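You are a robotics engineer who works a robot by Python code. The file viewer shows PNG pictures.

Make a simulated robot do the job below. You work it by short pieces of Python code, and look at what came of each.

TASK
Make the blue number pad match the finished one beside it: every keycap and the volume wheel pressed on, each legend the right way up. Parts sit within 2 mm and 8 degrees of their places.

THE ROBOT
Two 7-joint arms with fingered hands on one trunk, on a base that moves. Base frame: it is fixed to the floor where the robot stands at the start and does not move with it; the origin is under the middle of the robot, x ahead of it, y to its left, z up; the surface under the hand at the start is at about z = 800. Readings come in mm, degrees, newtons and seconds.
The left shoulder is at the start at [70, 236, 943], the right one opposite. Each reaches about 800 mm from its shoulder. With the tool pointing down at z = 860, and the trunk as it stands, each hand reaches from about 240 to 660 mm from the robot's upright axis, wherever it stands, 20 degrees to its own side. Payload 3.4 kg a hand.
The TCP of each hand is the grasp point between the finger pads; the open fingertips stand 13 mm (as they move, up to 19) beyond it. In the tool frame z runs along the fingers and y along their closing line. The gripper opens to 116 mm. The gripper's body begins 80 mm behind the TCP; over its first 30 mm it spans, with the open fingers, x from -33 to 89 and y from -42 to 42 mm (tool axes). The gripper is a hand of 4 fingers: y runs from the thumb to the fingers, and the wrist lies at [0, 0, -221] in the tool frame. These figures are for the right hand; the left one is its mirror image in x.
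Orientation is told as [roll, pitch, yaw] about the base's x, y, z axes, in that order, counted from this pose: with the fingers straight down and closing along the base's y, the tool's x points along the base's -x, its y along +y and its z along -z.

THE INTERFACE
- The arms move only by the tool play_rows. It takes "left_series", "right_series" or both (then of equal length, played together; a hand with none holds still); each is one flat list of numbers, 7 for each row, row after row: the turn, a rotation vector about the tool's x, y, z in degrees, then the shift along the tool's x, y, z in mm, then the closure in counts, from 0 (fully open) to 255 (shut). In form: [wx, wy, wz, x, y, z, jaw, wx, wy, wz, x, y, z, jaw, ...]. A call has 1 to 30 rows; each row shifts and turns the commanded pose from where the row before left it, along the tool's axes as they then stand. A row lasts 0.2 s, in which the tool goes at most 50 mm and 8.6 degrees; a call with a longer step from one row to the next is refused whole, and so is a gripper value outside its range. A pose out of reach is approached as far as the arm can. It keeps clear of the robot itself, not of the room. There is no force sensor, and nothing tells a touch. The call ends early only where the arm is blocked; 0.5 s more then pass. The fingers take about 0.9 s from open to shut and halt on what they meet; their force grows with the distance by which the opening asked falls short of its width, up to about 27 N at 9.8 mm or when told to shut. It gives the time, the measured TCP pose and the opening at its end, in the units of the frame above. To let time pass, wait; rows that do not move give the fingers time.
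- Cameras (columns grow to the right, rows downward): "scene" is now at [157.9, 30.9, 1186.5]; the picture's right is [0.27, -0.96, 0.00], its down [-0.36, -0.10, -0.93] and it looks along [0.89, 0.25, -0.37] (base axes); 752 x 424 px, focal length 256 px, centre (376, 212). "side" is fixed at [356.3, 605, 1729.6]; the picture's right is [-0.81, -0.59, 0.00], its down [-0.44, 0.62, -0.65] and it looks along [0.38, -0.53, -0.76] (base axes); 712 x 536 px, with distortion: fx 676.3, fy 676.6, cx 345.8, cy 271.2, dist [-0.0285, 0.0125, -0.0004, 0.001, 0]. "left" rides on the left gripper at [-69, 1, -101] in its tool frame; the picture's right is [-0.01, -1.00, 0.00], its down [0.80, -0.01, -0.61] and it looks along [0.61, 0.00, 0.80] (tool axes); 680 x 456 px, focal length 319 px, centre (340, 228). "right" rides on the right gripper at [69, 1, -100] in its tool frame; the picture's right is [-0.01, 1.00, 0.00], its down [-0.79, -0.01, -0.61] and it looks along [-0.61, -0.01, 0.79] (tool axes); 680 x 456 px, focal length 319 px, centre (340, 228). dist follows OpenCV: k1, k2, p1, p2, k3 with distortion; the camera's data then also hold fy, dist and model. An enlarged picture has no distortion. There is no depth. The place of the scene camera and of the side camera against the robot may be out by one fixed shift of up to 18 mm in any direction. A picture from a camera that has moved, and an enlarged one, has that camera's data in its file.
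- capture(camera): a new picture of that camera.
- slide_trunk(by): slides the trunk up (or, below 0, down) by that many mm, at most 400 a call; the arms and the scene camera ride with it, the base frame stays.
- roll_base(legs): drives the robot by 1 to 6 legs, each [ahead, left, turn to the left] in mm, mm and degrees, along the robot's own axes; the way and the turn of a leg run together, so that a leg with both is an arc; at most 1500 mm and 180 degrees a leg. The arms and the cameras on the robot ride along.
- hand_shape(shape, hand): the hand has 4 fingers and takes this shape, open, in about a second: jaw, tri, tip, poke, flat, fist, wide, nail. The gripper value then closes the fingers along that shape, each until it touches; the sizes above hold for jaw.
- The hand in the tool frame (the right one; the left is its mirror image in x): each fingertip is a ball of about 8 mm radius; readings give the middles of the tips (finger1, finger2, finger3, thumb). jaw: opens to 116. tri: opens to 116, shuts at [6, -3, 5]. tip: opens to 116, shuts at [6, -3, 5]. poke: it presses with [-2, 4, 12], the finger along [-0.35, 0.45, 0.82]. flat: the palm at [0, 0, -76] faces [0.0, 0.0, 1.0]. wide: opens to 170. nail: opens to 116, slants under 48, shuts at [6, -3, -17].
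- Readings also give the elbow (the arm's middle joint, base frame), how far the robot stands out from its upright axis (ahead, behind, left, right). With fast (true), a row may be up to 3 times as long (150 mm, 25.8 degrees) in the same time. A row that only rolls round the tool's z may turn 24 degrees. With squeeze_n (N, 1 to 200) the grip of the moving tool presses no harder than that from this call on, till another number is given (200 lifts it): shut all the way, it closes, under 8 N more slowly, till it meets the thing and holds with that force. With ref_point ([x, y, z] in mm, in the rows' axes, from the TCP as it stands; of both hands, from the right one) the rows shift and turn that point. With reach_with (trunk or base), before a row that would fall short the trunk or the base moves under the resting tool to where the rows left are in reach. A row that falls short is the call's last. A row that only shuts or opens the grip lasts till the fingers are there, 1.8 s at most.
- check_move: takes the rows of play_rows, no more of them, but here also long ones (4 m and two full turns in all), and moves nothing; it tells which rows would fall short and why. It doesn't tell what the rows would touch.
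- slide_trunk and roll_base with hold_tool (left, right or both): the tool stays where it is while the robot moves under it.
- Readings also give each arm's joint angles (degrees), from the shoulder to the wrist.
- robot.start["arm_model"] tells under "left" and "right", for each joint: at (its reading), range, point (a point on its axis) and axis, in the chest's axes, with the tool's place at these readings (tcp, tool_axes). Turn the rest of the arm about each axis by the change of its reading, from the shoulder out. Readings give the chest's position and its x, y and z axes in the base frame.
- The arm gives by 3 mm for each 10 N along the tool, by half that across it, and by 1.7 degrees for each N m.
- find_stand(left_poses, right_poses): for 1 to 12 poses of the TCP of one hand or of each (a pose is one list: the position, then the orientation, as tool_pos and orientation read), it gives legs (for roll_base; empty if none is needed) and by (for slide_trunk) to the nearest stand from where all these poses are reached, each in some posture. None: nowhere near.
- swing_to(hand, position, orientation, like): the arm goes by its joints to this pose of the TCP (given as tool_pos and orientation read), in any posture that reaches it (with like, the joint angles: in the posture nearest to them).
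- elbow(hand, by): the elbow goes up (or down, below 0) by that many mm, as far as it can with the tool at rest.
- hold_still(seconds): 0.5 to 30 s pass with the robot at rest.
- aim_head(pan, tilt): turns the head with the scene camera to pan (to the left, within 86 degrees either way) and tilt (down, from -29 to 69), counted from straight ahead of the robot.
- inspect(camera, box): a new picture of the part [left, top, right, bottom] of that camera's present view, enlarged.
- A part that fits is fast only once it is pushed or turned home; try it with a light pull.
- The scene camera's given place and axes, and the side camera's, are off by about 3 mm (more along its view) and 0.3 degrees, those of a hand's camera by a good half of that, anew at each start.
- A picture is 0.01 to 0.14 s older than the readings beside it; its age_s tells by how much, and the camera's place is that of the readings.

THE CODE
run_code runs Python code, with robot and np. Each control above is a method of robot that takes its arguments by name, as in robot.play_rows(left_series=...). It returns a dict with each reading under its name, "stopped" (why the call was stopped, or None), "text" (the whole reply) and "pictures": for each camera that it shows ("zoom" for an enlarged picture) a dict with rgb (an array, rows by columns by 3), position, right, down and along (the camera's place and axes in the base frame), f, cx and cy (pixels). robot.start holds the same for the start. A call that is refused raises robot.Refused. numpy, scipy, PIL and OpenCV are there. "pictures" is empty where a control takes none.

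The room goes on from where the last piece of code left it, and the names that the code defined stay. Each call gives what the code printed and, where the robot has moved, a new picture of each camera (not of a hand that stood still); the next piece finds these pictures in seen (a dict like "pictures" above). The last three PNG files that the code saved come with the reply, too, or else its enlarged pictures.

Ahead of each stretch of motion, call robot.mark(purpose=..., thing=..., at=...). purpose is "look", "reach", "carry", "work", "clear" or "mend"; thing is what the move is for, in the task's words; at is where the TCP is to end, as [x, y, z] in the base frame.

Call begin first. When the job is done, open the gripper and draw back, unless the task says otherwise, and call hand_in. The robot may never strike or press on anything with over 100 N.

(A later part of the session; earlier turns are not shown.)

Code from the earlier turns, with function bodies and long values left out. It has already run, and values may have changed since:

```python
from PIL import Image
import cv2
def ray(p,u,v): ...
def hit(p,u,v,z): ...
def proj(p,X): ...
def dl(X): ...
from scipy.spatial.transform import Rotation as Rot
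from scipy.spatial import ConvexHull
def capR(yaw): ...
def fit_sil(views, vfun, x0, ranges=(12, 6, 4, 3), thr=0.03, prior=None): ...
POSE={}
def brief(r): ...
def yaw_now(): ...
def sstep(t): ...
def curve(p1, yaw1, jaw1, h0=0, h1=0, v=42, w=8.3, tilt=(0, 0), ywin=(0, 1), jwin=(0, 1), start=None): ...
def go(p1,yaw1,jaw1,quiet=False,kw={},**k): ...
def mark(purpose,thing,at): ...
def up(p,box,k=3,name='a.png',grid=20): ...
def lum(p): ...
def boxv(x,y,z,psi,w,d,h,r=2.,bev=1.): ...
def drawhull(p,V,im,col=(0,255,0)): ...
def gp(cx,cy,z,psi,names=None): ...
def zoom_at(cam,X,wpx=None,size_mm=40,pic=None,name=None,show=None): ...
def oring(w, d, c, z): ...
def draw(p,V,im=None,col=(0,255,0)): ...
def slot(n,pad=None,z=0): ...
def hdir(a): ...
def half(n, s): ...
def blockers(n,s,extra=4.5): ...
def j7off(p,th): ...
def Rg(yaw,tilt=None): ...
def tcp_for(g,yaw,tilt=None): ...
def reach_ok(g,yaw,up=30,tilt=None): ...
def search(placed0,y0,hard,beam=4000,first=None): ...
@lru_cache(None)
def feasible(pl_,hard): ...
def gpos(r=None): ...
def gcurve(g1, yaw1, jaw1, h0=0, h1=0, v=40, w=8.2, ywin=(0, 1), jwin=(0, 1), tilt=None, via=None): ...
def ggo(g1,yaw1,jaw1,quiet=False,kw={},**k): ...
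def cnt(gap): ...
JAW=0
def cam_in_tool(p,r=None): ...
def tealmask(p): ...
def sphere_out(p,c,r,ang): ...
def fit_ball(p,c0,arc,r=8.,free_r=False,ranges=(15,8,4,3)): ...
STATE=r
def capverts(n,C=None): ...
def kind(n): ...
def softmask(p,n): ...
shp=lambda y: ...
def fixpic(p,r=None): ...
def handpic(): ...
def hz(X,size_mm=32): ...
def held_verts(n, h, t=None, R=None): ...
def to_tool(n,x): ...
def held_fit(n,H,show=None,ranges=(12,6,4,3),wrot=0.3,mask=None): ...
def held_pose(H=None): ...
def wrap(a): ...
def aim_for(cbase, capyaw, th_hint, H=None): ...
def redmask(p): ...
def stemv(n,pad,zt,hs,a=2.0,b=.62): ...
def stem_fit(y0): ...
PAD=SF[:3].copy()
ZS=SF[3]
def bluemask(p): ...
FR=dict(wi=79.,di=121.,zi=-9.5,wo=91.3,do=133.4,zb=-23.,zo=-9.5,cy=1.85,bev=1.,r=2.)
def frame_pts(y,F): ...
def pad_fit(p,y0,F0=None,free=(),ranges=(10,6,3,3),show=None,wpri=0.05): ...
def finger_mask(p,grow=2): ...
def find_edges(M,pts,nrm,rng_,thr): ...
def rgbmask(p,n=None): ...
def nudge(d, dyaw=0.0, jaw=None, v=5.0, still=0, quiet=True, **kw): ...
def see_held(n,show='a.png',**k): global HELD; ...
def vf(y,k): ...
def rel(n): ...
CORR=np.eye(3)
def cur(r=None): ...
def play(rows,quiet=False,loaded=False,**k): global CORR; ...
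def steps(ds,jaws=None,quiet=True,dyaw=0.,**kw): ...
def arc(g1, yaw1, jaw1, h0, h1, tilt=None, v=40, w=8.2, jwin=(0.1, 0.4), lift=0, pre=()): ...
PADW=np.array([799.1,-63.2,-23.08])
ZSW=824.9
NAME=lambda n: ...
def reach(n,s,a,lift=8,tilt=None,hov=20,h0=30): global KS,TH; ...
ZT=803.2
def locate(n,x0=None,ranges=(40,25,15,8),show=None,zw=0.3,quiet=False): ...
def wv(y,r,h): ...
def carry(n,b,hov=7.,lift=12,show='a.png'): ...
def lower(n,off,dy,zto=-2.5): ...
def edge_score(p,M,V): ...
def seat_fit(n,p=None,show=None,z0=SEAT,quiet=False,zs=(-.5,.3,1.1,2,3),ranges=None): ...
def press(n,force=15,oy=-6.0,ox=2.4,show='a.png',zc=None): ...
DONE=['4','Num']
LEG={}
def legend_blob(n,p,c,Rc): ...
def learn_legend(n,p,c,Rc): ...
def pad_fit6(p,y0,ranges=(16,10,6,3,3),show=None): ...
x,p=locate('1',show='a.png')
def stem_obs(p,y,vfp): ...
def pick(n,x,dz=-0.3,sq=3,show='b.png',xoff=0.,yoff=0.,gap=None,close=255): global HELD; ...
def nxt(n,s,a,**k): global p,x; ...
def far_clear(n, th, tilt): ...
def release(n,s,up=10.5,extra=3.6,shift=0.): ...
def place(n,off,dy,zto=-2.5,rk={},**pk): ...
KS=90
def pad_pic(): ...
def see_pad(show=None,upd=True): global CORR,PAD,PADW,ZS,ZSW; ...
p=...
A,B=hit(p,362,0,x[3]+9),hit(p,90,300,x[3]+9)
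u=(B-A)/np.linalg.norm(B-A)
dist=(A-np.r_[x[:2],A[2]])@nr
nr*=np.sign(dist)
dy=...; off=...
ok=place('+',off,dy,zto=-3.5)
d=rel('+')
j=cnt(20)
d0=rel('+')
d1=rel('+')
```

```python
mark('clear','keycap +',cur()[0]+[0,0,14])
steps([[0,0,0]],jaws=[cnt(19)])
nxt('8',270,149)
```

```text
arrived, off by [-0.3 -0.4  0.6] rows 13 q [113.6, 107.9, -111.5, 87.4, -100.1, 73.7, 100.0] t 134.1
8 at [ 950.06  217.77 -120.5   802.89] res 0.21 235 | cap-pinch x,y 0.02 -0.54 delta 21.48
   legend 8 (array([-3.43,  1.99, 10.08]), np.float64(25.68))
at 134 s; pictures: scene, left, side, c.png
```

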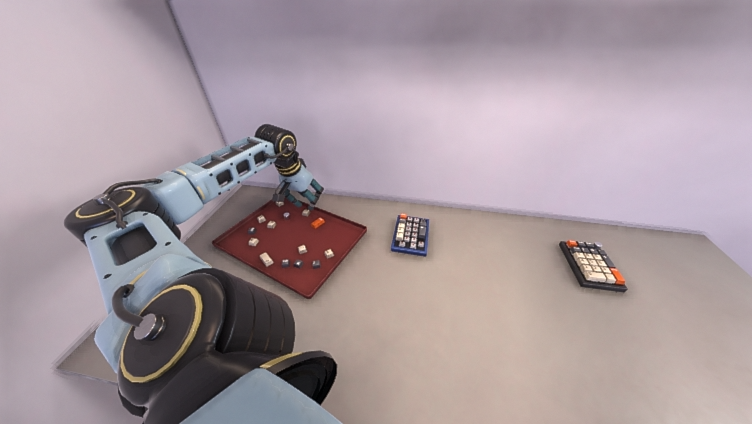

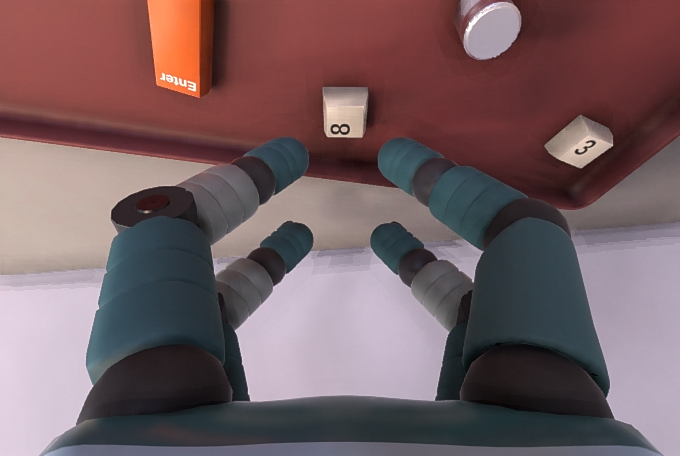

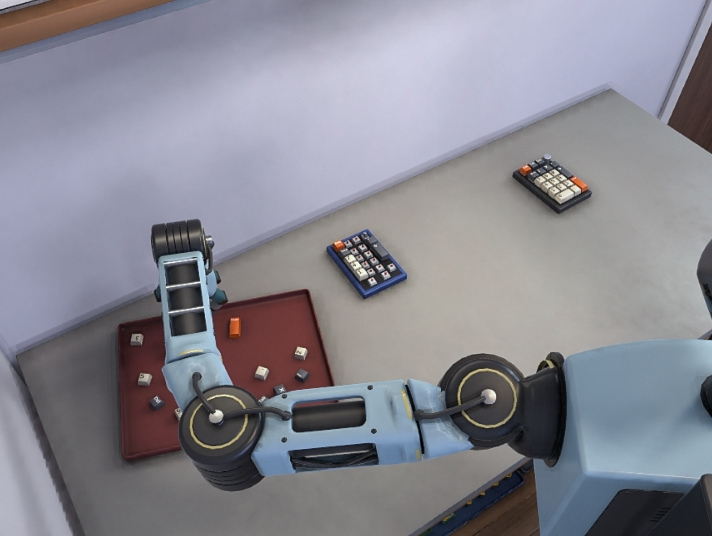

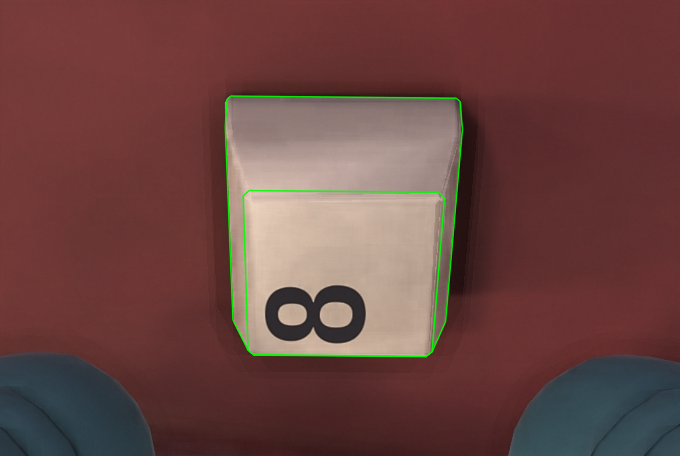

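```python
def wrate(d): return 8.2 if abs(d)<=135 else min(13.,abs(d)/16.4)
def carry(n,b,hov=7.5,lift=12,show='a.png'):
    g,th=aim_for(slot(n,PADW,ZSW+hov),PADW[2],b)
    mark('carry',NAME(n),tcp_for(g-[0,0,hov+3],th))
    arc(g,th,JAW,45,40,lift=lift,w=wrate(th-yaw_now()))
    see_pad();return see_held(n,show,ranges=(22,14,9,6,4,3))
def reach(n,s,a,lift=8,tilt=None,hov=20,h0=30):
    global TH,KS
    KS=s;TH=a+wrap(POSE[n][2]+s-a) if n!='wheel' else a;g=np.r_[POSE[n][:2],ZT+10.6]
    mark('reach',NAME(n),tcp_for(g,TH,tilt))
    arc(g+[0,0,hov],TH,cnt(2*half(n,s)+9),h0,30,tilt,lift=lift,jwin=(.05,.3),w=wrate(TH-yaw_now()))
TILT=19.5
ok=pick('8',x)
if ok: off,dy=carry('8',-113,hov=8)
```

```text
8 at [ 948.86  218.25 -120.53  803.73] res 0.18 159 | cap-pinch x,y 0.37 1.43 delta 1.04
gap 9.3 tips [-19.2, 15.2, 5.6] [-19.2, -12.9, 6.0] t 136.0
arrived, off by [-0.2  0.3 -0.3] rows 24 q [107.8, 51.5, -121.4, 78.5, -85.6, 92.6, -120.4] t 141.4
   marks ['Del', 'x', '9', '5', '6', '2', '3', 'Enter', '0', '.'] res 0.42 -> 0.29
pad [799.37 -62.98 -23.06 825.06  -0.03  -0.03] res 0.15 418
held shift [-0.68 -0.17 -0.23] rot [ 0.7 -0.1 -0.1] res 0.19 162 | base-pinch [  0.84  -0.33 -11.34]
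cap-stem top [-1.4   0.13  7.43] yaw err 0.08 tilt [-0.4 -1. ] gap 8.8 tips y [14.1, 7.8, -5.2, -12.5]
at 141 s; pictures: scene, left, side, b.png, a.png
```

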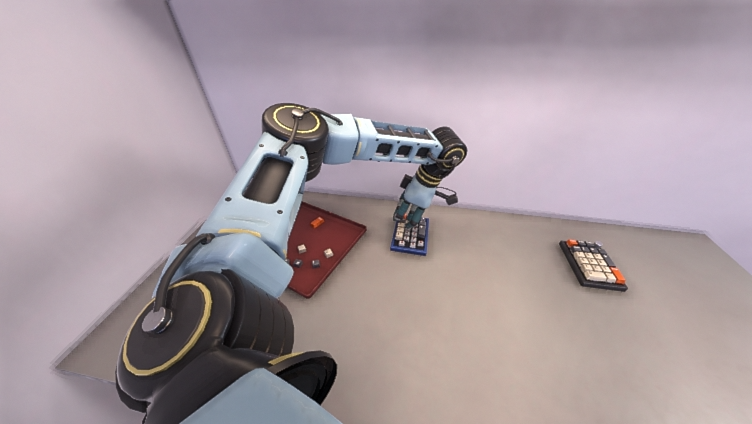

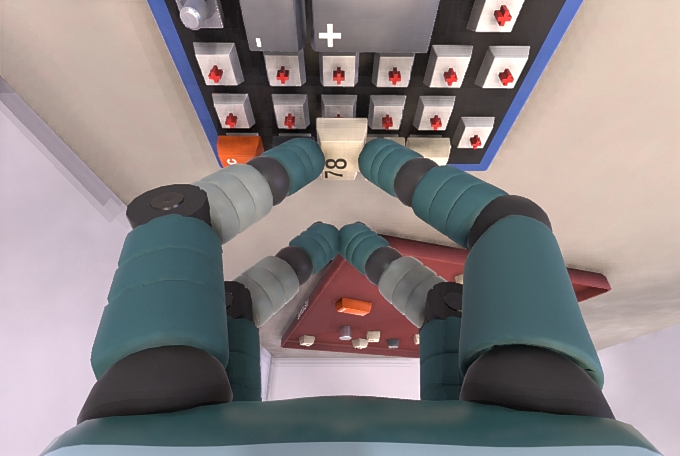

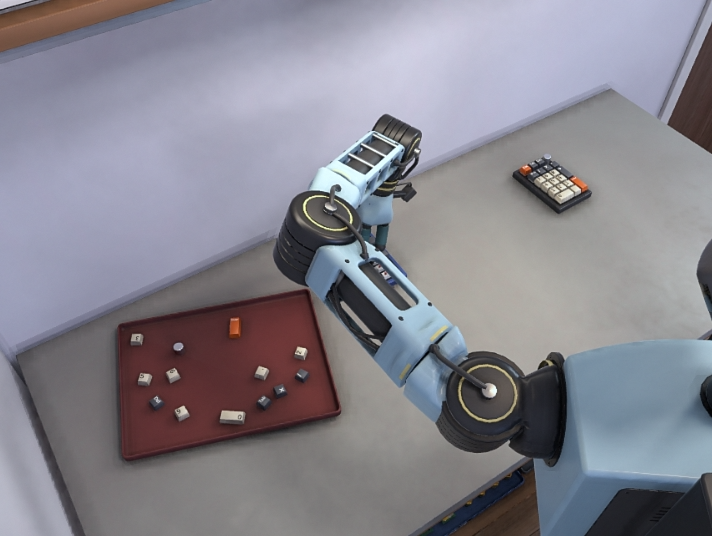

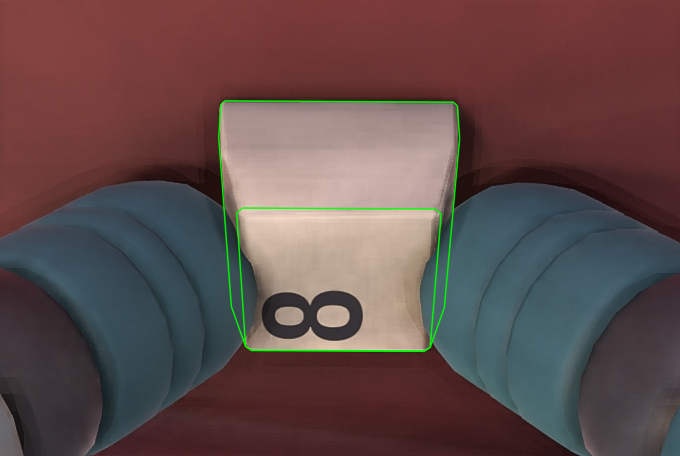

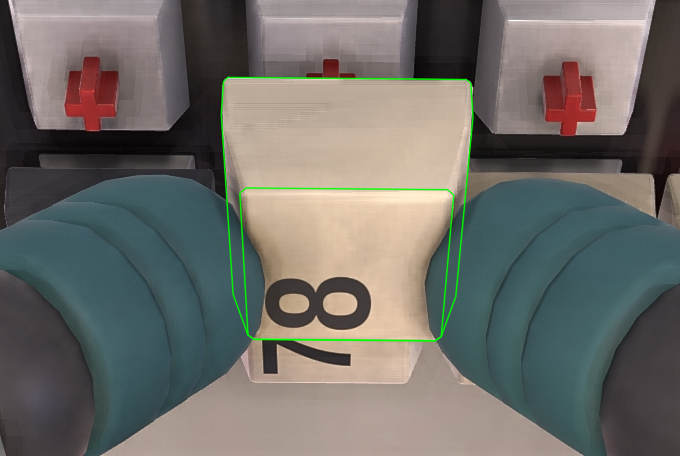

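```python
if place('8',off,dy):
    TILT=19.;nxt('2',270,-70)
```

```text
pad [795.53 -71.96 -23.22 825.58   0.03   0.36] res 0.09 300
held shift [-0.01  0.17  0.08] rot [1.3 0.1 0.3] res 0.14 170 | base-pinch [  0.89  -0.19 -11.26]
cap-stem top [ 3.07  7.56 -2.07] yaw err 0.55 tilt [-0.7 -2.1] gap 8.8 tips y [14.1, 7.8, -5.2, -12.5]
!! not on the stem
at 143 s; pictures: scene, left, side, a.png
```

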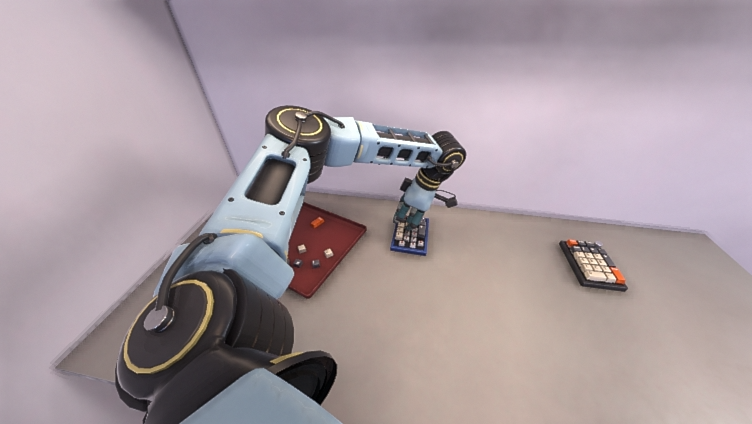

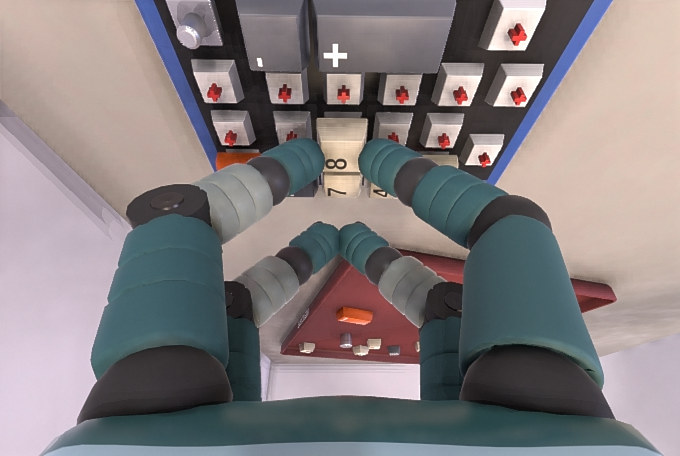

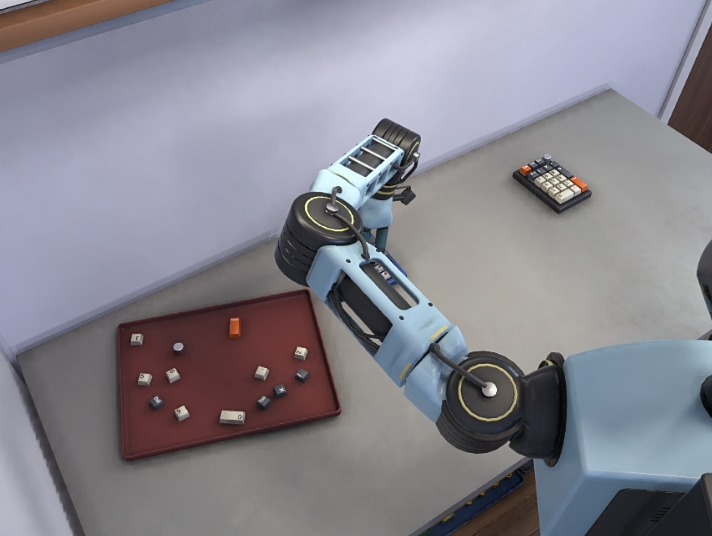

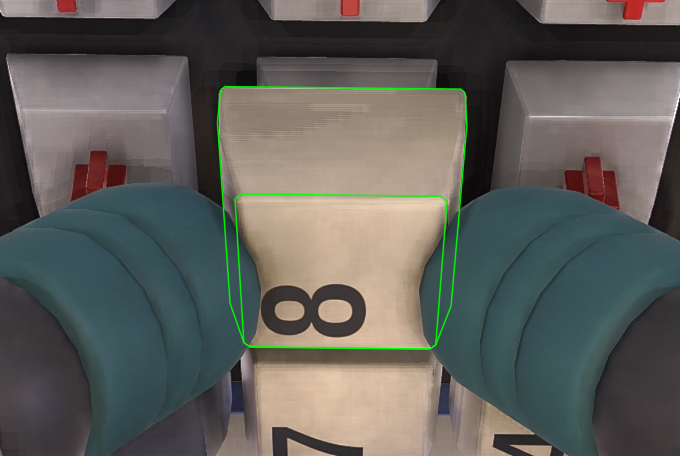

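```python
PADW=np.array([799.0,-63.1,-23.08]);ZSW=825.0
def pad_fit6(p,y0,ranges=(16,10,6,3,3),show=None):
    M=bluemask(p);teal=finger_mask(p,2);c=gpos()
    vfp=lambda y,V:(V-c)@Rot.from_rotvec(np.radians([y[4],y[5],0])).as_matrix().T+c
    vf=lambda y,k:vfp(y,frame_pts(y,FR)[k]);x0=np.r_[y0,0,0];views=[(p,np.where(teal,np.nan,-M)),(p,np.where(teal,np.nan,M))]
    y,e,m=fit_sil(views,vf,x0,ranges=ranges,thr=0.05,prior=lambda y:np.tile((y-x0)*[.3,.3,.5,.3,3,3],20))
    pr=lambda y:np.tile((y-x0)*[.05,.05,.1,.05,2,2],6);so=[]
    for it in range(2):
        so=stem_obs(p,y,vfp)
        if not so: break
        rs=lambda y:np.concatenate([proj(p,vfp(y,slot(n,y[:3],y[3])+capR(y[2])@q))-o for n,o,q in so])
        y,e,m=fit_sil(views,vf,y,ranges=(3,3),thr=0.05,prior=lambda y:np.r_[pr(y),np.tile(rs(y),5)])
    global MARKS;MARKS=dict(zip([s[0] for s in so],rs(y).reshape(-1,2).round(1).tolist())) if so else {}
    print('   marks',len(so),'res',so and round(np.abs(rs(y)).mean(),2),end=' ')
    if show:
        im=np.ascontiguousarray(p['rgb']).copy()
        for k in(0,1): drawhull(p,vf(y,k),im)
        for n,o,q in so: cv2.circle(im,tuple((o*16).astype(int).tolist()),32,(0,255,0),-1,cv2.LINE_AA,4)
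        Image.fromarray(cv2.resize(im,None,fx=1.5,fy=1.5)).save(show)
    return y,e,m
def see_pad(show=None,upd=True):
    global PAD,ZS,CORR,PADW,ZSW
    CORR=np.eye(3);p=pad_pic()
    y,e,m=pad_fit6(p,np.r_[PADW,ZSW],ranges=(16,10,6,4,3),show=show);print('pad',y.round(2),'res',round(e,2),m)
    PAD=y[:3].copy();ZS=y[3];CORR=Rot.from_rotvec(-np.radians([y[4],y[5],0])).as_matrix()
    if upd and e<.3 and len(MARKS)>1 and np.linalg.norm(PAD-PADW)<2.5: PADW+=.1*(PAD-PADW);ZSW+=.1*(ZS-ZSW)
    return p
see_pad();print(MARKS);off,dy=see_held('8',None)
def finish(n,off,rk={},**pk):
    if not(np.linalg.norm(off[:2])<1.3 and off[2]<-0.8): print('!! not on the stem');return False
    y=release(n,KS,**rk)
    if not(abs(y[2])<1.0 and np.linalg.norm(y[:2])<.9 and abs(y[3])<3): print('!! not seated');return False
    press(n,show=None,**pk);DONE.append(n);return True
def place(n,off,dy,zto=-2.5,rk={},**pk):
    off,dy=lower(n,off,dy,zto);return finish(n,off,rk,**pk)
if finish('8',off):
    print(MARKS);TILT=19.;nxt('2',270,-70)
```

```text
marks 11 res 0.66 pad [798.64 -63.66 -23.21 825.69  -0.13  -0.  ] res 0.18 407
{'Del': [0.3, 0.3], 'x': [-0.1, 0.4], '-': [-0.2, -3.6], '7': [1.9, -1.3], '9': [0.1, -0.1], '+': [-2.2, -1.4], '6': [-0.0, 0.3], '2': [-0.7, -0.8], '3': [0.1, 0.3], 'Enter': [-0.0, 0.1], '.': [-0.0, 0.3]}
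held shift [ 0.    0.01 -0.01] rot [0. 0. 0.] res 0.13 170 | base-pinch [  0.82  -0.15 -11.27]
cap-stem top [-0.11 -0.7  -2.2 ] yaw err 0.55 tilt [-0.3 -2.3] gap 8.8 tips y [14.1, 7.8, -5.2, -12.5]
   marks 12 res 0.39 pad [798.14 -63.34 -23.18 824.75  -0.02  -0.05] res 0.17 425
8 seat: xy [-0.    0.12] z-stem top -5.66 yaw -0.1 res 0.24 249
   marks 10 res 0.24 pad [799.61 -62.33 -23.12 824.67  -0.12  -0.07] res 0.15 417
pressed: pinch [ 2.29 -6.11 15.18] force about 16 tips [-18.2, 6.0, 5.6] [-18.6, -4.8, 4.5] t 146.1
{'Esc': [-0.0, -0.1], 'Del': [-0.1, 0.5], '/': [-0.3, -0.7], 'x': [0.3, 0.2], '9': [0.1, 0.0], '5': [0.0, -0.5], '6': [-0.1, -0.1], '3': [-0.3, 0.3], '0': [0.0, -0.7], '.': [-0.1, 0.2]}
arrived, off by [-1.2 -0.8  0.3] rows 10 q [115.2, 100.2, -119.2, 112.3, -94.7, 106.6, -87.2] t 148.7
2 at [774.64 159.66  20.58 803.49] res 0.21 234 | cap-pinch x,y 0.47 -0.29 delta 20.56
   legend 2 (array([-3.42,  1.81, 10.08]), np.float64(22.01))
at 149 s; pictures: scene, left, side, b.png, c.png
```

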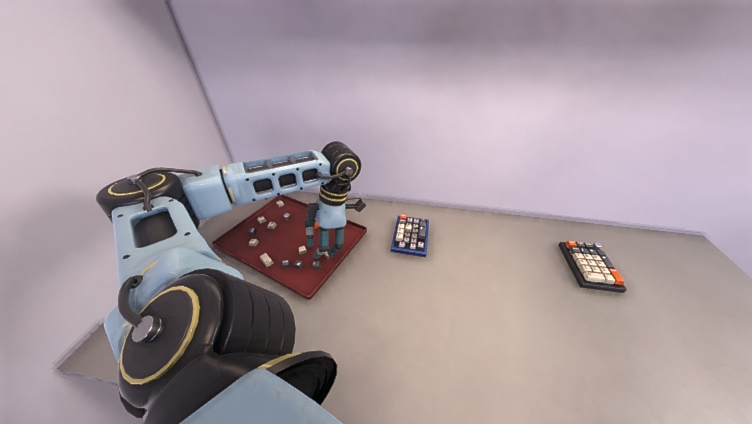

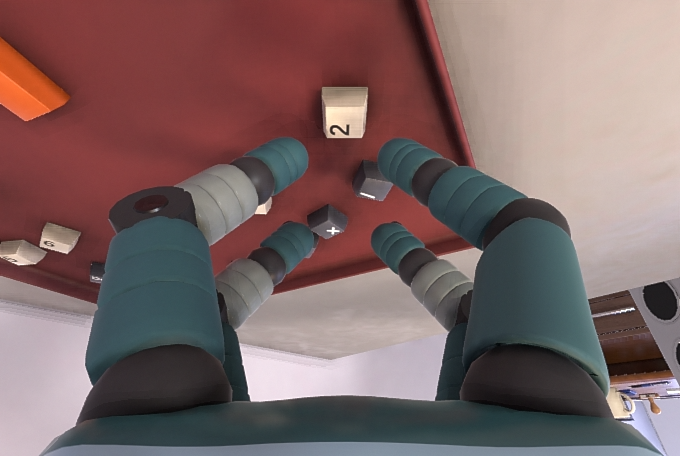

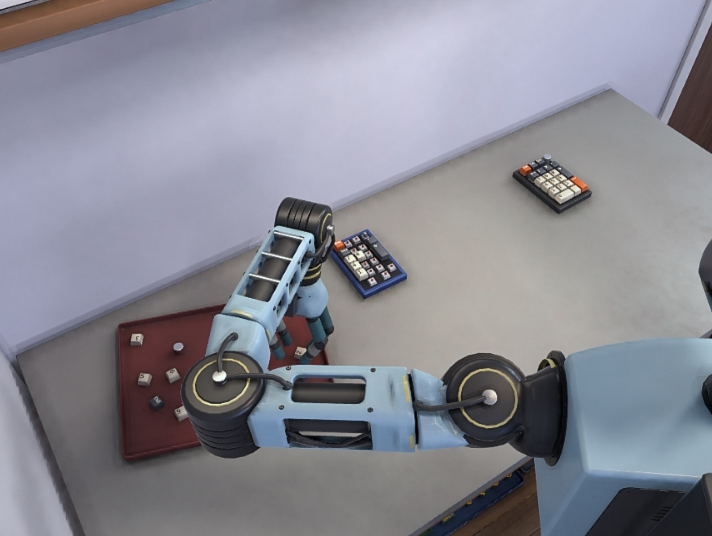

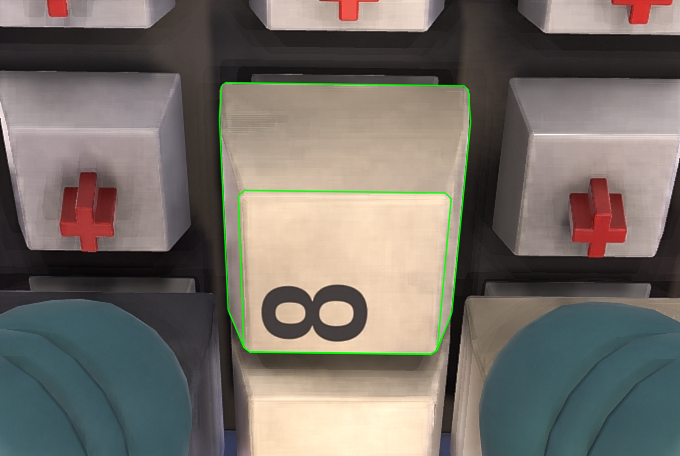

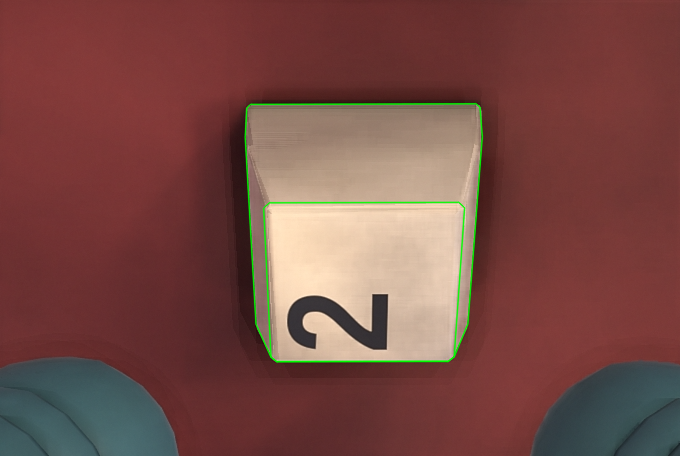

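```python
RAYS={}
_see_pad=see_pad
def see_pad(show=None,upd=True):
    p=_see_pad(show,upd)
    if sum(n not in DONE for n in MARKS)>=3:
        p=fixpic(p);y=np.r_[PAD,ZS]
        for n,o,q in stem_obs(p,y,lambda y,V:V):
            if n in DONE:
                a,d=ray(p,*o);Rm=capR(PAD[2]);RAYS.setdefault(n,[]).append((Rm.T@(a-slot(n,z=ZS)),Rm.T@d))
    return p
ok=pick('2',x)
if ok: off,dy=carry('2',-113,hov=8)
```

```text
2 at [776.62 160.46  20.75 803.67] res 0.15 161 | cap-pinch x,y 0.0 1.33 delta 1.14
gap 7.1 tips [-18.6, 14.8, 4.5] [-18.8, -13.1, 5.4] t 150.6
arrived, off by [-0.3  0.7  0.8] rows 10 q [104.0, 57.8, -113.3, 90.0, -90.1, 96.2, -113.0] t 153.1
   marks 11 res 0.38 pad [798.55 -62.68 -23.16 824.72  -0.04  -0.18] res 0.12 382
held shift [-0.47 -0.16  0.47] rot [0.7 0.8 0.1] res 0.28 170 | base-pinch [  0.72  -0.62 -10.76]
cap-stem top [-0.46  0.02  9.55] yaw err 0.43 tilt [ 1. -1.] gap 8.7 tips y [14.4, 6.6, -6.2, -12.8]
at 153 s; pictures: scene, left, side, b.png, a.png
```

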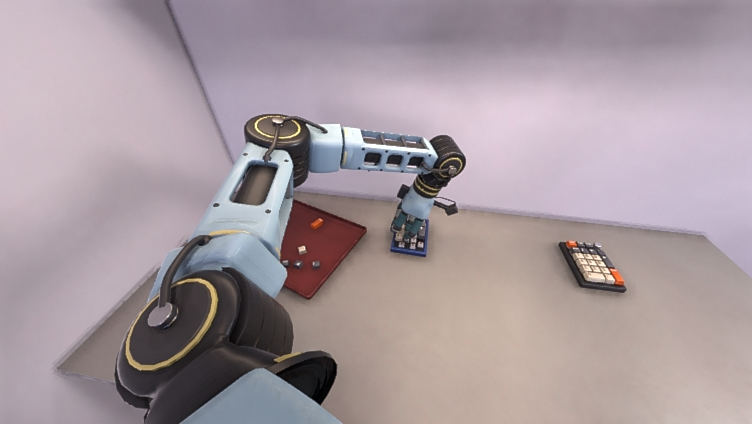

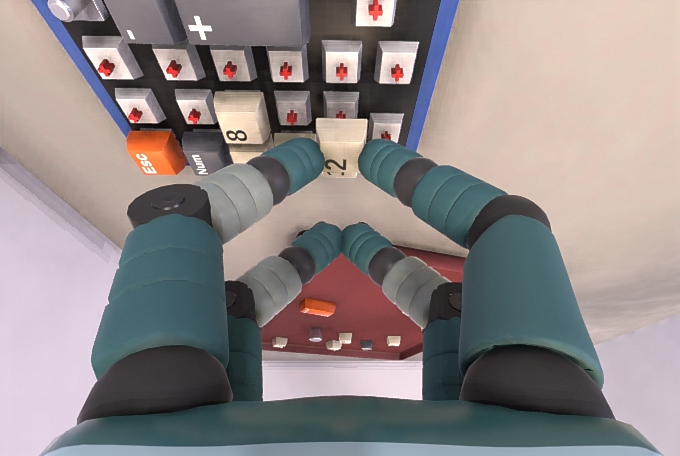

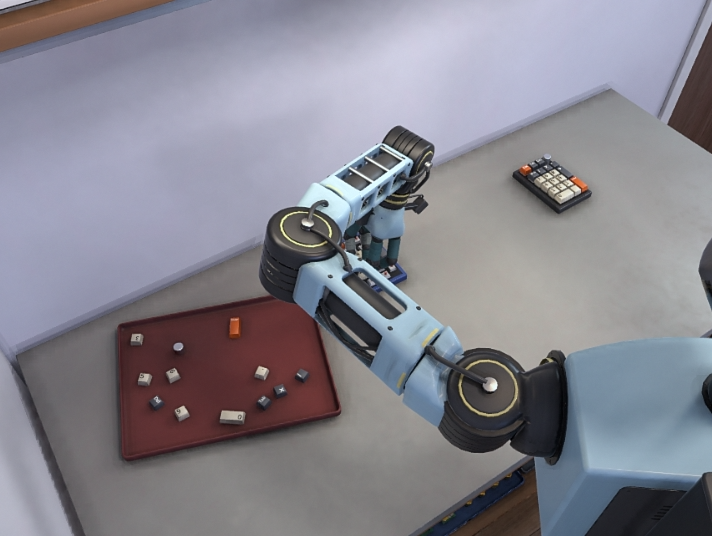

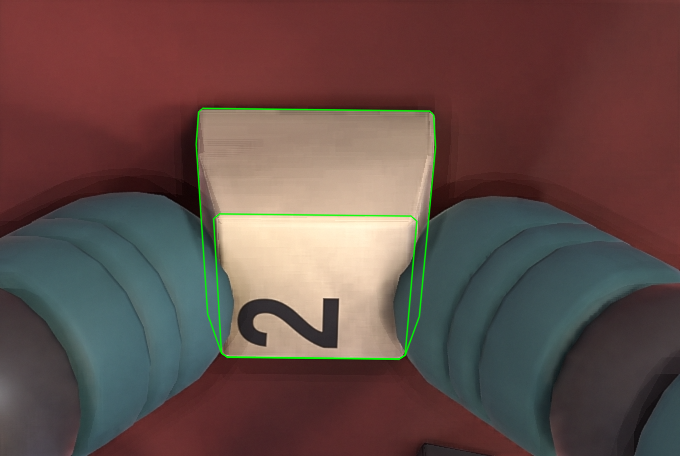

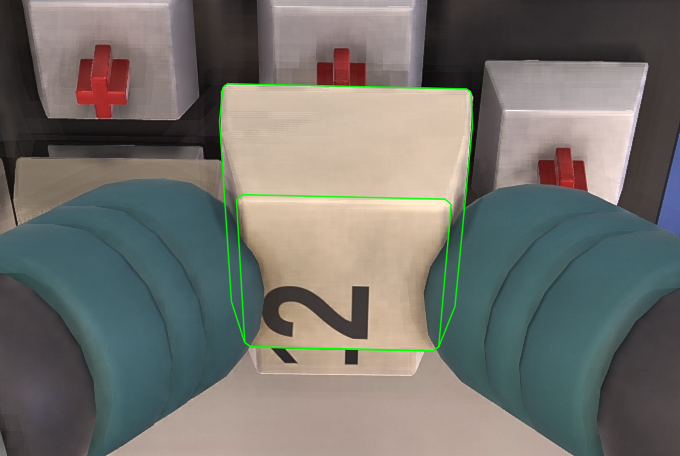

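```python
if place('2',off,dy):
    TILT=17.;nxt('Enter',0,-50)
```

```text
marks 0 res [] pad [801.59 -59.84 -23.06 825.31  -0.06  -0.02] res 0.11 360
held shift [-0.09  0.12 -0.06] rot [ 0.4 -0.3 -0.1] res 0.16 167 | base-pinch [  0.63  -0.51 -10.82]
cap-stem top [-1.3  -2.83 -3.06] yaw err -0.19 tilt [ 0.6 -1.3] gap 8.7 tips y [14.4, 6.6, -6.2, -12.8]
!! not on the stem
at 154 s; pictures: scene, left, side, a.png
```

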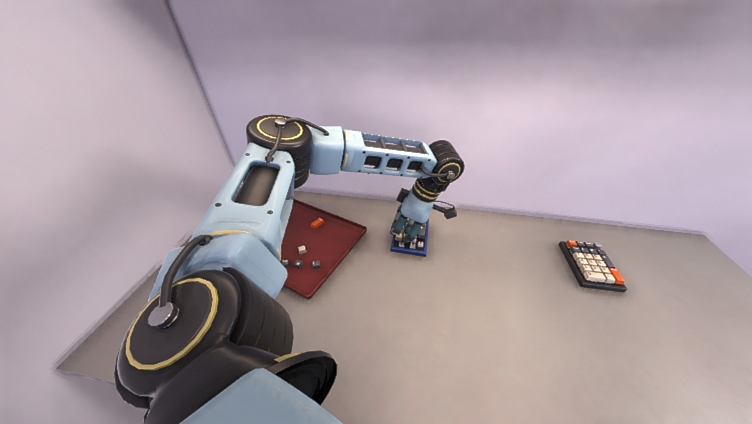

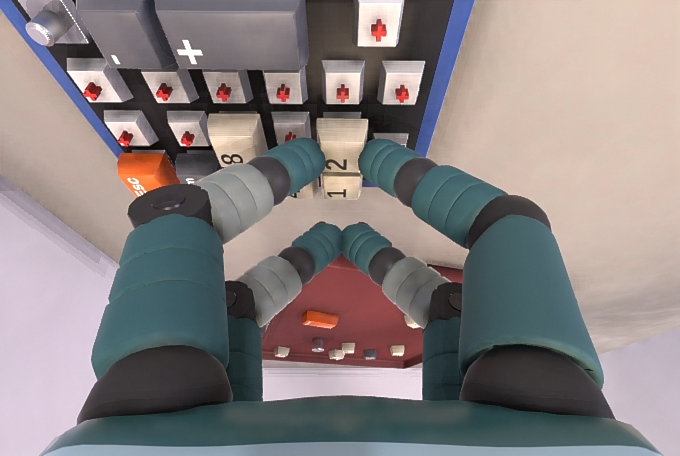

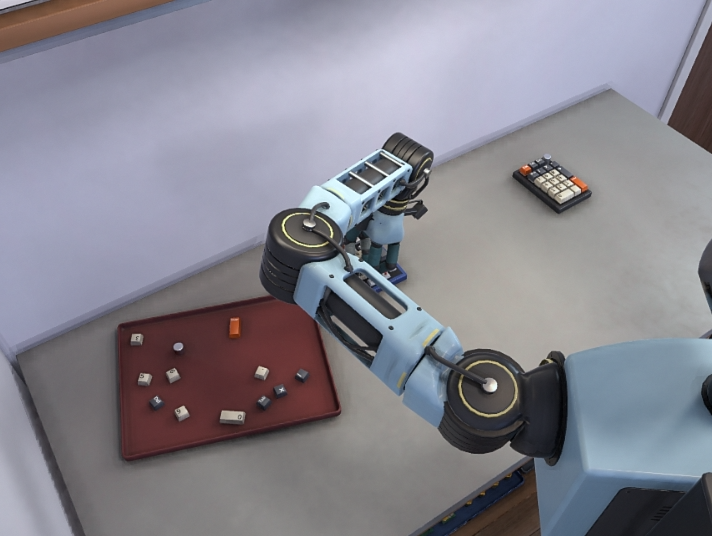

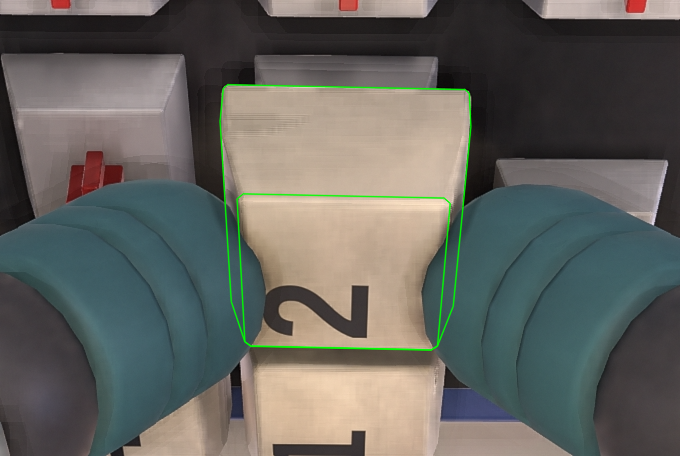

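```python
def pad_fit6(p,y0,ranges=(16,10,6,3,3),show=None):
    global MARKS
    M=bluemask(p);c=gpos();occ=np.zeros(M.shape,np.uint8)
    for n in DONE:
        P=proj(p,capverts(n)@capR(y0[2]).T+slot(n,y0[:3],y0[3]-5.5))
        if np.all((slot(n,y0[:3],y0[3])-p['position'])@p['along']>15): cv2.fillConvexPoly(occ,np.clip(P[ConvexHull(P).vertices],-3000,3000).astype(np.int32),1)
    teal=finger_mask(p,2)|(cv2.dilate(occ,np.ones((9,9),np.uint8))>0)
    vfp=lambda y,V:(V-c)@Rot.from_rotvec(np.radians([y[4],y[5],0])).as_matrix().T+c
    vf=lambda y,k:vfp(y,frame_pts(y,FR)[k]);x0=np.r_[y0,0,0];views=[(p,np.where(teal,np.nan,-M)),(p,np.where(teal,np.nan,M))]
    y,e,m=fit_sil(views,vf,x0,ranges=ranges,thr=0.08,prior=lambda y:np.tile((y-x0)*[.3,.3,.5,.3,3,3],20))
    u=np.r_[hdir(yaw_now())[:2],0,0,0,0];cands=[(len(stem_obs(p,y+u*k,vfp))-.1*abs(k),k) for k in(0,-1.5,1.5,-3,3)];y=y+u*max(cands)[1]
    pr=lambda y:np.tile((y-x0)*[.05,.05,.1,.05,2,2],6);so=[]
    for it in range(2):
        so=stem_obs(p,y,vfp)
        if not so: break
        rs=lambda y:np.concatenate([proj(p,vfp(y,slot(n,y[:3],y[3])+capR(y[2])@q))-o for n,o,q in so])
        y,e,m=fit_sil(views,vf,y,ranges=(4,3),thr=0.06,prior=lambda y:np.r_[pr(y),np.tile(rs(y),5)])
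    MARKS=dict(zip([s[0] for s in so],rs(y).reshape(-1,2).round(1).tolist())) if so else {}
    print('   marks',len(so),'res',so and round(np.abs(rs(y)).mean(),2),end=' ')
    if show:
        im=np.ascontiguousarray(p['rgb']).copy()
        for k in(0,1): drawhull(p,vf(y,k),im)
        for n,o,q in so: cv2.circle(im,tuple((o*16).astype(int).tolist()),32,(0,255,0),-1,cv2.LINE_AA,4)
        Image.fromarray(cv2.resize(im,None,fx=1.5,fy=1.5)).save(show)
    return y,e,m
see_pad();print(MARKS);off,dy=see_held('2',None)
if finish('2',off):
    TILT=17.;nxt('Enter',0,-50)
```

```text
marks 13 res 0.77 pad [800.33 -62.71 -23.15 825.19  -0.19  -0.05] res 0.09 390
{'Esc': [1.6, 1.0], 'Tab': [0.7, -0.8], 'Del': [0.7, 0.3], '/': [-0.3, -0.7], 'x': [-0.5, 0.5], '-': [-0.4, -3.6], '9': [0.0, 0.1], '+': [-1.4, -1.3], '6': [0.4, -0.3], '1': [2.0, -1.8], '3': [0.3, 0.3], 'Enter': [0.0, 0.4], '.': [-0.1, 0.3]}
held shift [ 0.02  0.01 -0.01] rot [ 0.  -0.1 -0.1] res 0.15 167 | base-pinch [  0.64  -0.48 -10.83]
cap-stem top [-0.06  0.03 -2.95] yaw err -0.15 tilt [ 0.5 -1.4] gap 8.7 tips y [14.4, 6.6, -6.2, -12.8]
   marks 12 res 0.44 pad [799.03 -62.53 -23.13 825.02  -0.01  -0.07] res 0.12 375
2 seat: xy [-0.3   0.12] z-stem top -5.61 yaw 0.1 res 0.32 249
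   marks 11 res 0.47 pad [799.15 -63.46 -23.09 824.74  -0.03  -0.08] res 0.12 373
pressed: pinch [ 2.35 -5.69 15.08] force about 16 tips [-18.6, 6.2, 4.5] [-19.2, -4.9, 5.5] t 157.8
arrived, off by [-0.  -0.2 -1.3] rows 12 q [108.4, 89.8, -114.3, 77.4, -89.6, 101.0, -92.8] t 160.7
Enter at [897.14 184.72 -50.08 802.61] res 0.18 228 | cap-pinch x,y 0.71 -0.76 delta 19.78
   legend Enter (array([-0.62, 12.14, 10.08]), np.float64(17.68))
at 161 s; pictures: scene, left, side, b.png, c.png
```

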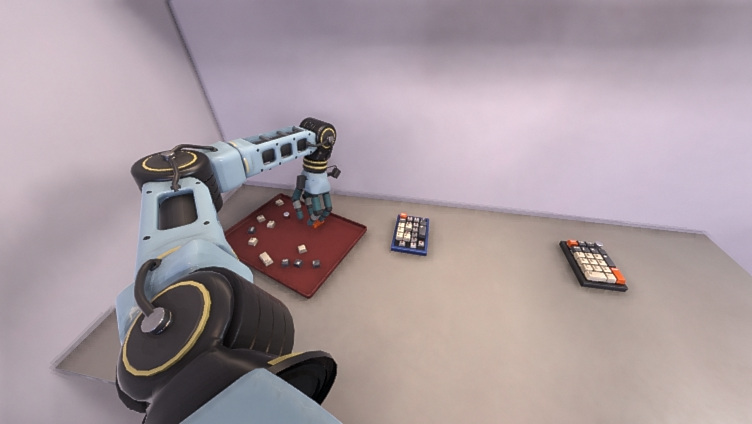

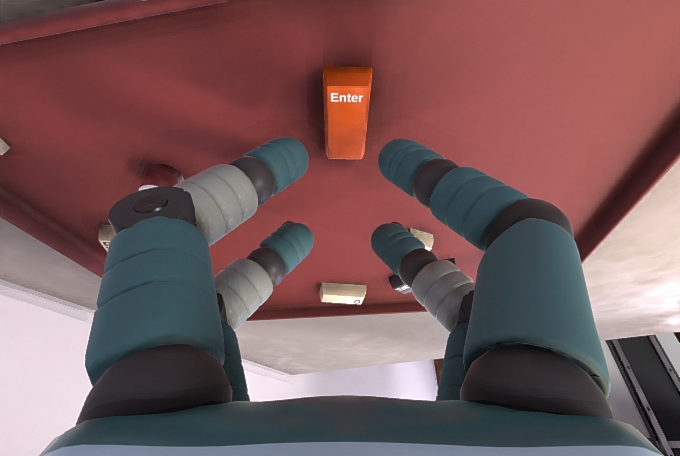

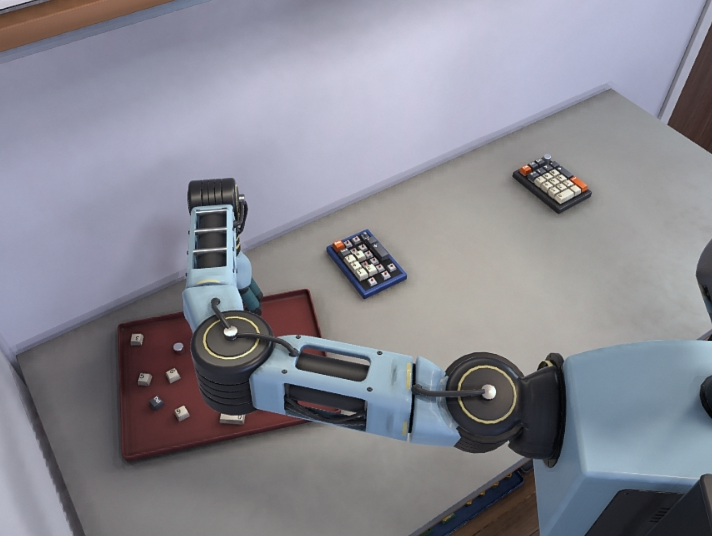

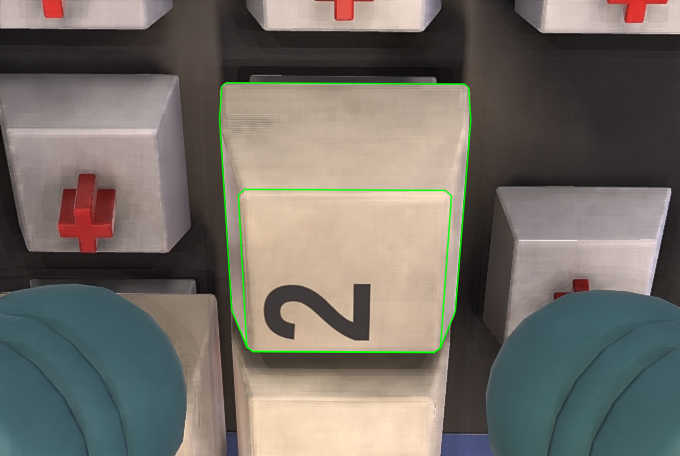

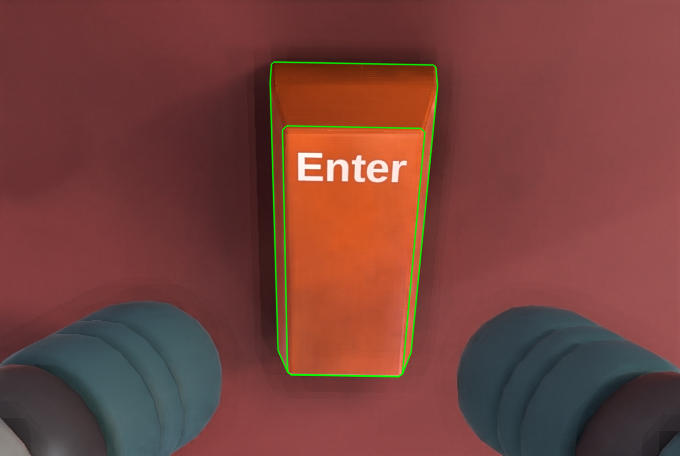

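```python
ok=pick('Enter',x,dz=-.5)
if ok: off,dy=carry('Enter',-23,hov=8)
```

```text
Enter at [897.08 185.92 -50.8  801.33] res 0.26 193 | cap-pinch x,y 0.42 0.57 delta 0.16
gap 10.3 tips [-19.1, 15.3, 4.1] [-18.4, -14.1, 4.2] t 163.3
arrived, off by [-0.2  0.7 -0.1] rows 12 q [104.0, 56.7, -114.1, 80.6, -66.1, 88.3, -33.6] t 166.2
   marks 7 res 1.19 pad [798.47 -63.55 -23.14 825.09  -0.29  -0.07] res 0.22 354
held shift [ 0.1  -0.54 -0.32] rot [-0.5  0.1  0.5] res 0.16 189 | base-pinch [ -0.08   0.18 -10.56]
cap-stem top [0.4  0.7  7.53] yaw err 0.33 tilt [0.2 0.3] gap 9.8 tips y [14.2, 6.5, -5.7, -14.1]
at 166 s; pictures: scene, left, side, b.png, a.png
```

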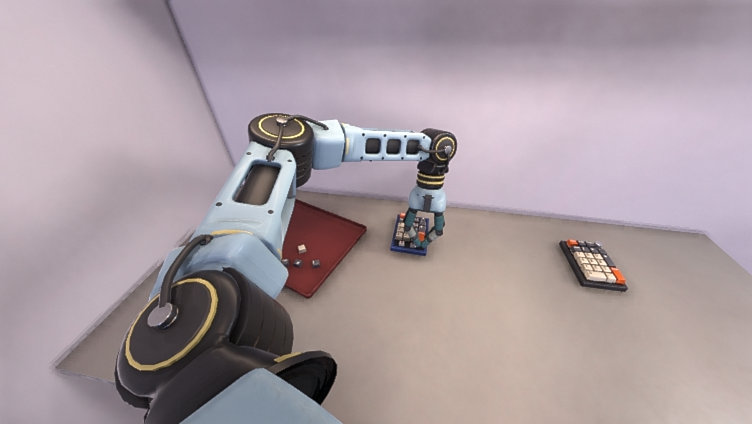

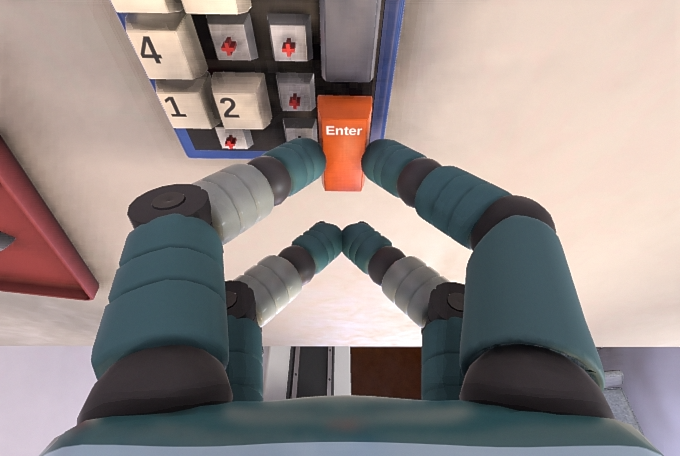

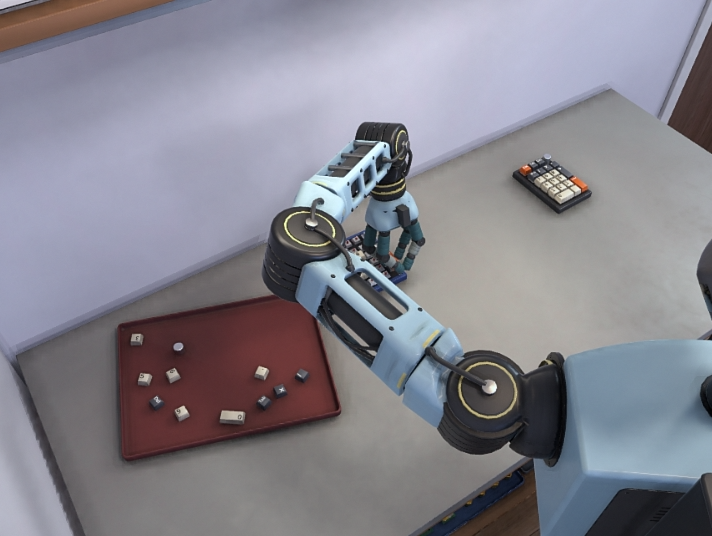

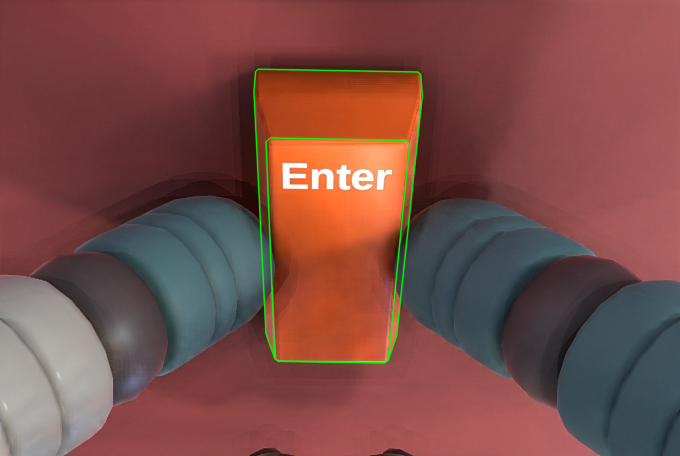

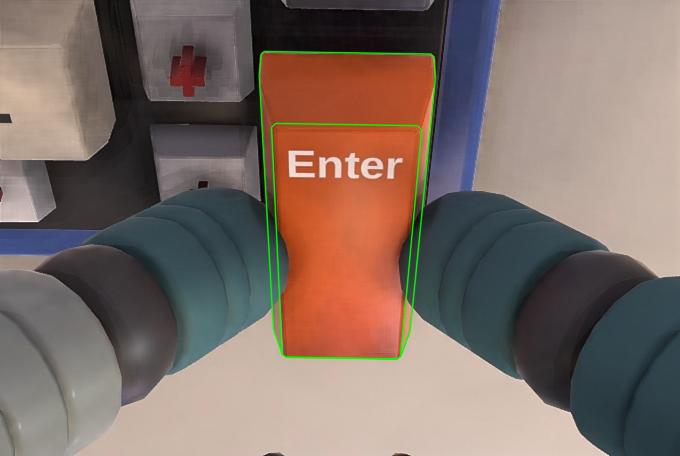

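```python
if place('Enter',off,dy,zto=-3):
    TILT=17.;nxt('6',90,-22)
for n,L_ in RAYS.items():
    print(n,len(L_),[np.round(a+d*(4.53-a[2])/d[2]-[*LEG[n][0][:2],0],1)[:2].tolist() for a,d in L_])
```

```text
marks 7 res 1.16 pad [799.62 -63.3  -23.09 825.73  -0.14  -0.13] res 0.23 254
held shift [-1.29  0.6  -0.61] rot [-1.4 -4.2 -0.2] res 0.22 183 | base-pinch [ -1.4    0.74 -11.17]
cap-stem top [-0.97 -0.06 -2.82] yaw err 0.12 tilt [-3.9  1.9] gap 9.8 tips y [14.2, 6.5, -5.7, -14.1]
   marks 7 res 1.22 pad [799.25 -62.84 -23.12 826.76  -0.08  -0.08] res 0.18 344
Enter seat: xy [-0.01  0.  ] z-stem top -5.95 yaw 0.6 res 0.14 193
   marks 8 res 1.17 pad [799.07 -62.38 -23.08 826.14  -0.14  -0.06] res 0.23 373
pressed: pinch [ 2.84 -5.31 14.4 ] force about 13 tips [-19.5, 5.7, 4.3] [-19.4, -6.2, 3.4] t 171.1
arrived, off by [-0.2 -0.2 -0.8] rows 15 q [112.4, 102.2, -112.2, 66.6, -93.3, 104.7, -87.7] t 174.7
6 at [ 914.21  312.64 -112.03  803.14] res 0.2 234 | cap-pinch x,y 1.01 -0.97 delta 19.83
   legend 6 (array([-2.63,  1.92, 10.08]), np.float64(24.71))
Num 2 [[-0.3, 0.7], [-0.5, 0.7]]
8 3 [[-0.0, 0.1], [-0.1, 0.0], [-0.1, 0.1]]
Esc 1 [[0.4, 0.2]]
- 1 [[-0.7, 0.4]]
+ 1 [[-0.3, -0.2]]
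1 6 [[-0.9, 0.6], [-0.6, 0.4], [-0.2, 0.1], [-0.3, 0.1], [-0.3, 0.0], [-0.3, 0.1]]
4 4 [[-0.7, -0.4], [-0.7, -0.4], [-0.7, -0.4], [-0.7, -0.3]]
2 4 [[0.3, -0.5], [0.3, -0.5], [0.3, -0.4], [0.3, -0.5]]
at 175 s; pictures: scene, left, side, a.png, b.png, c.png
```

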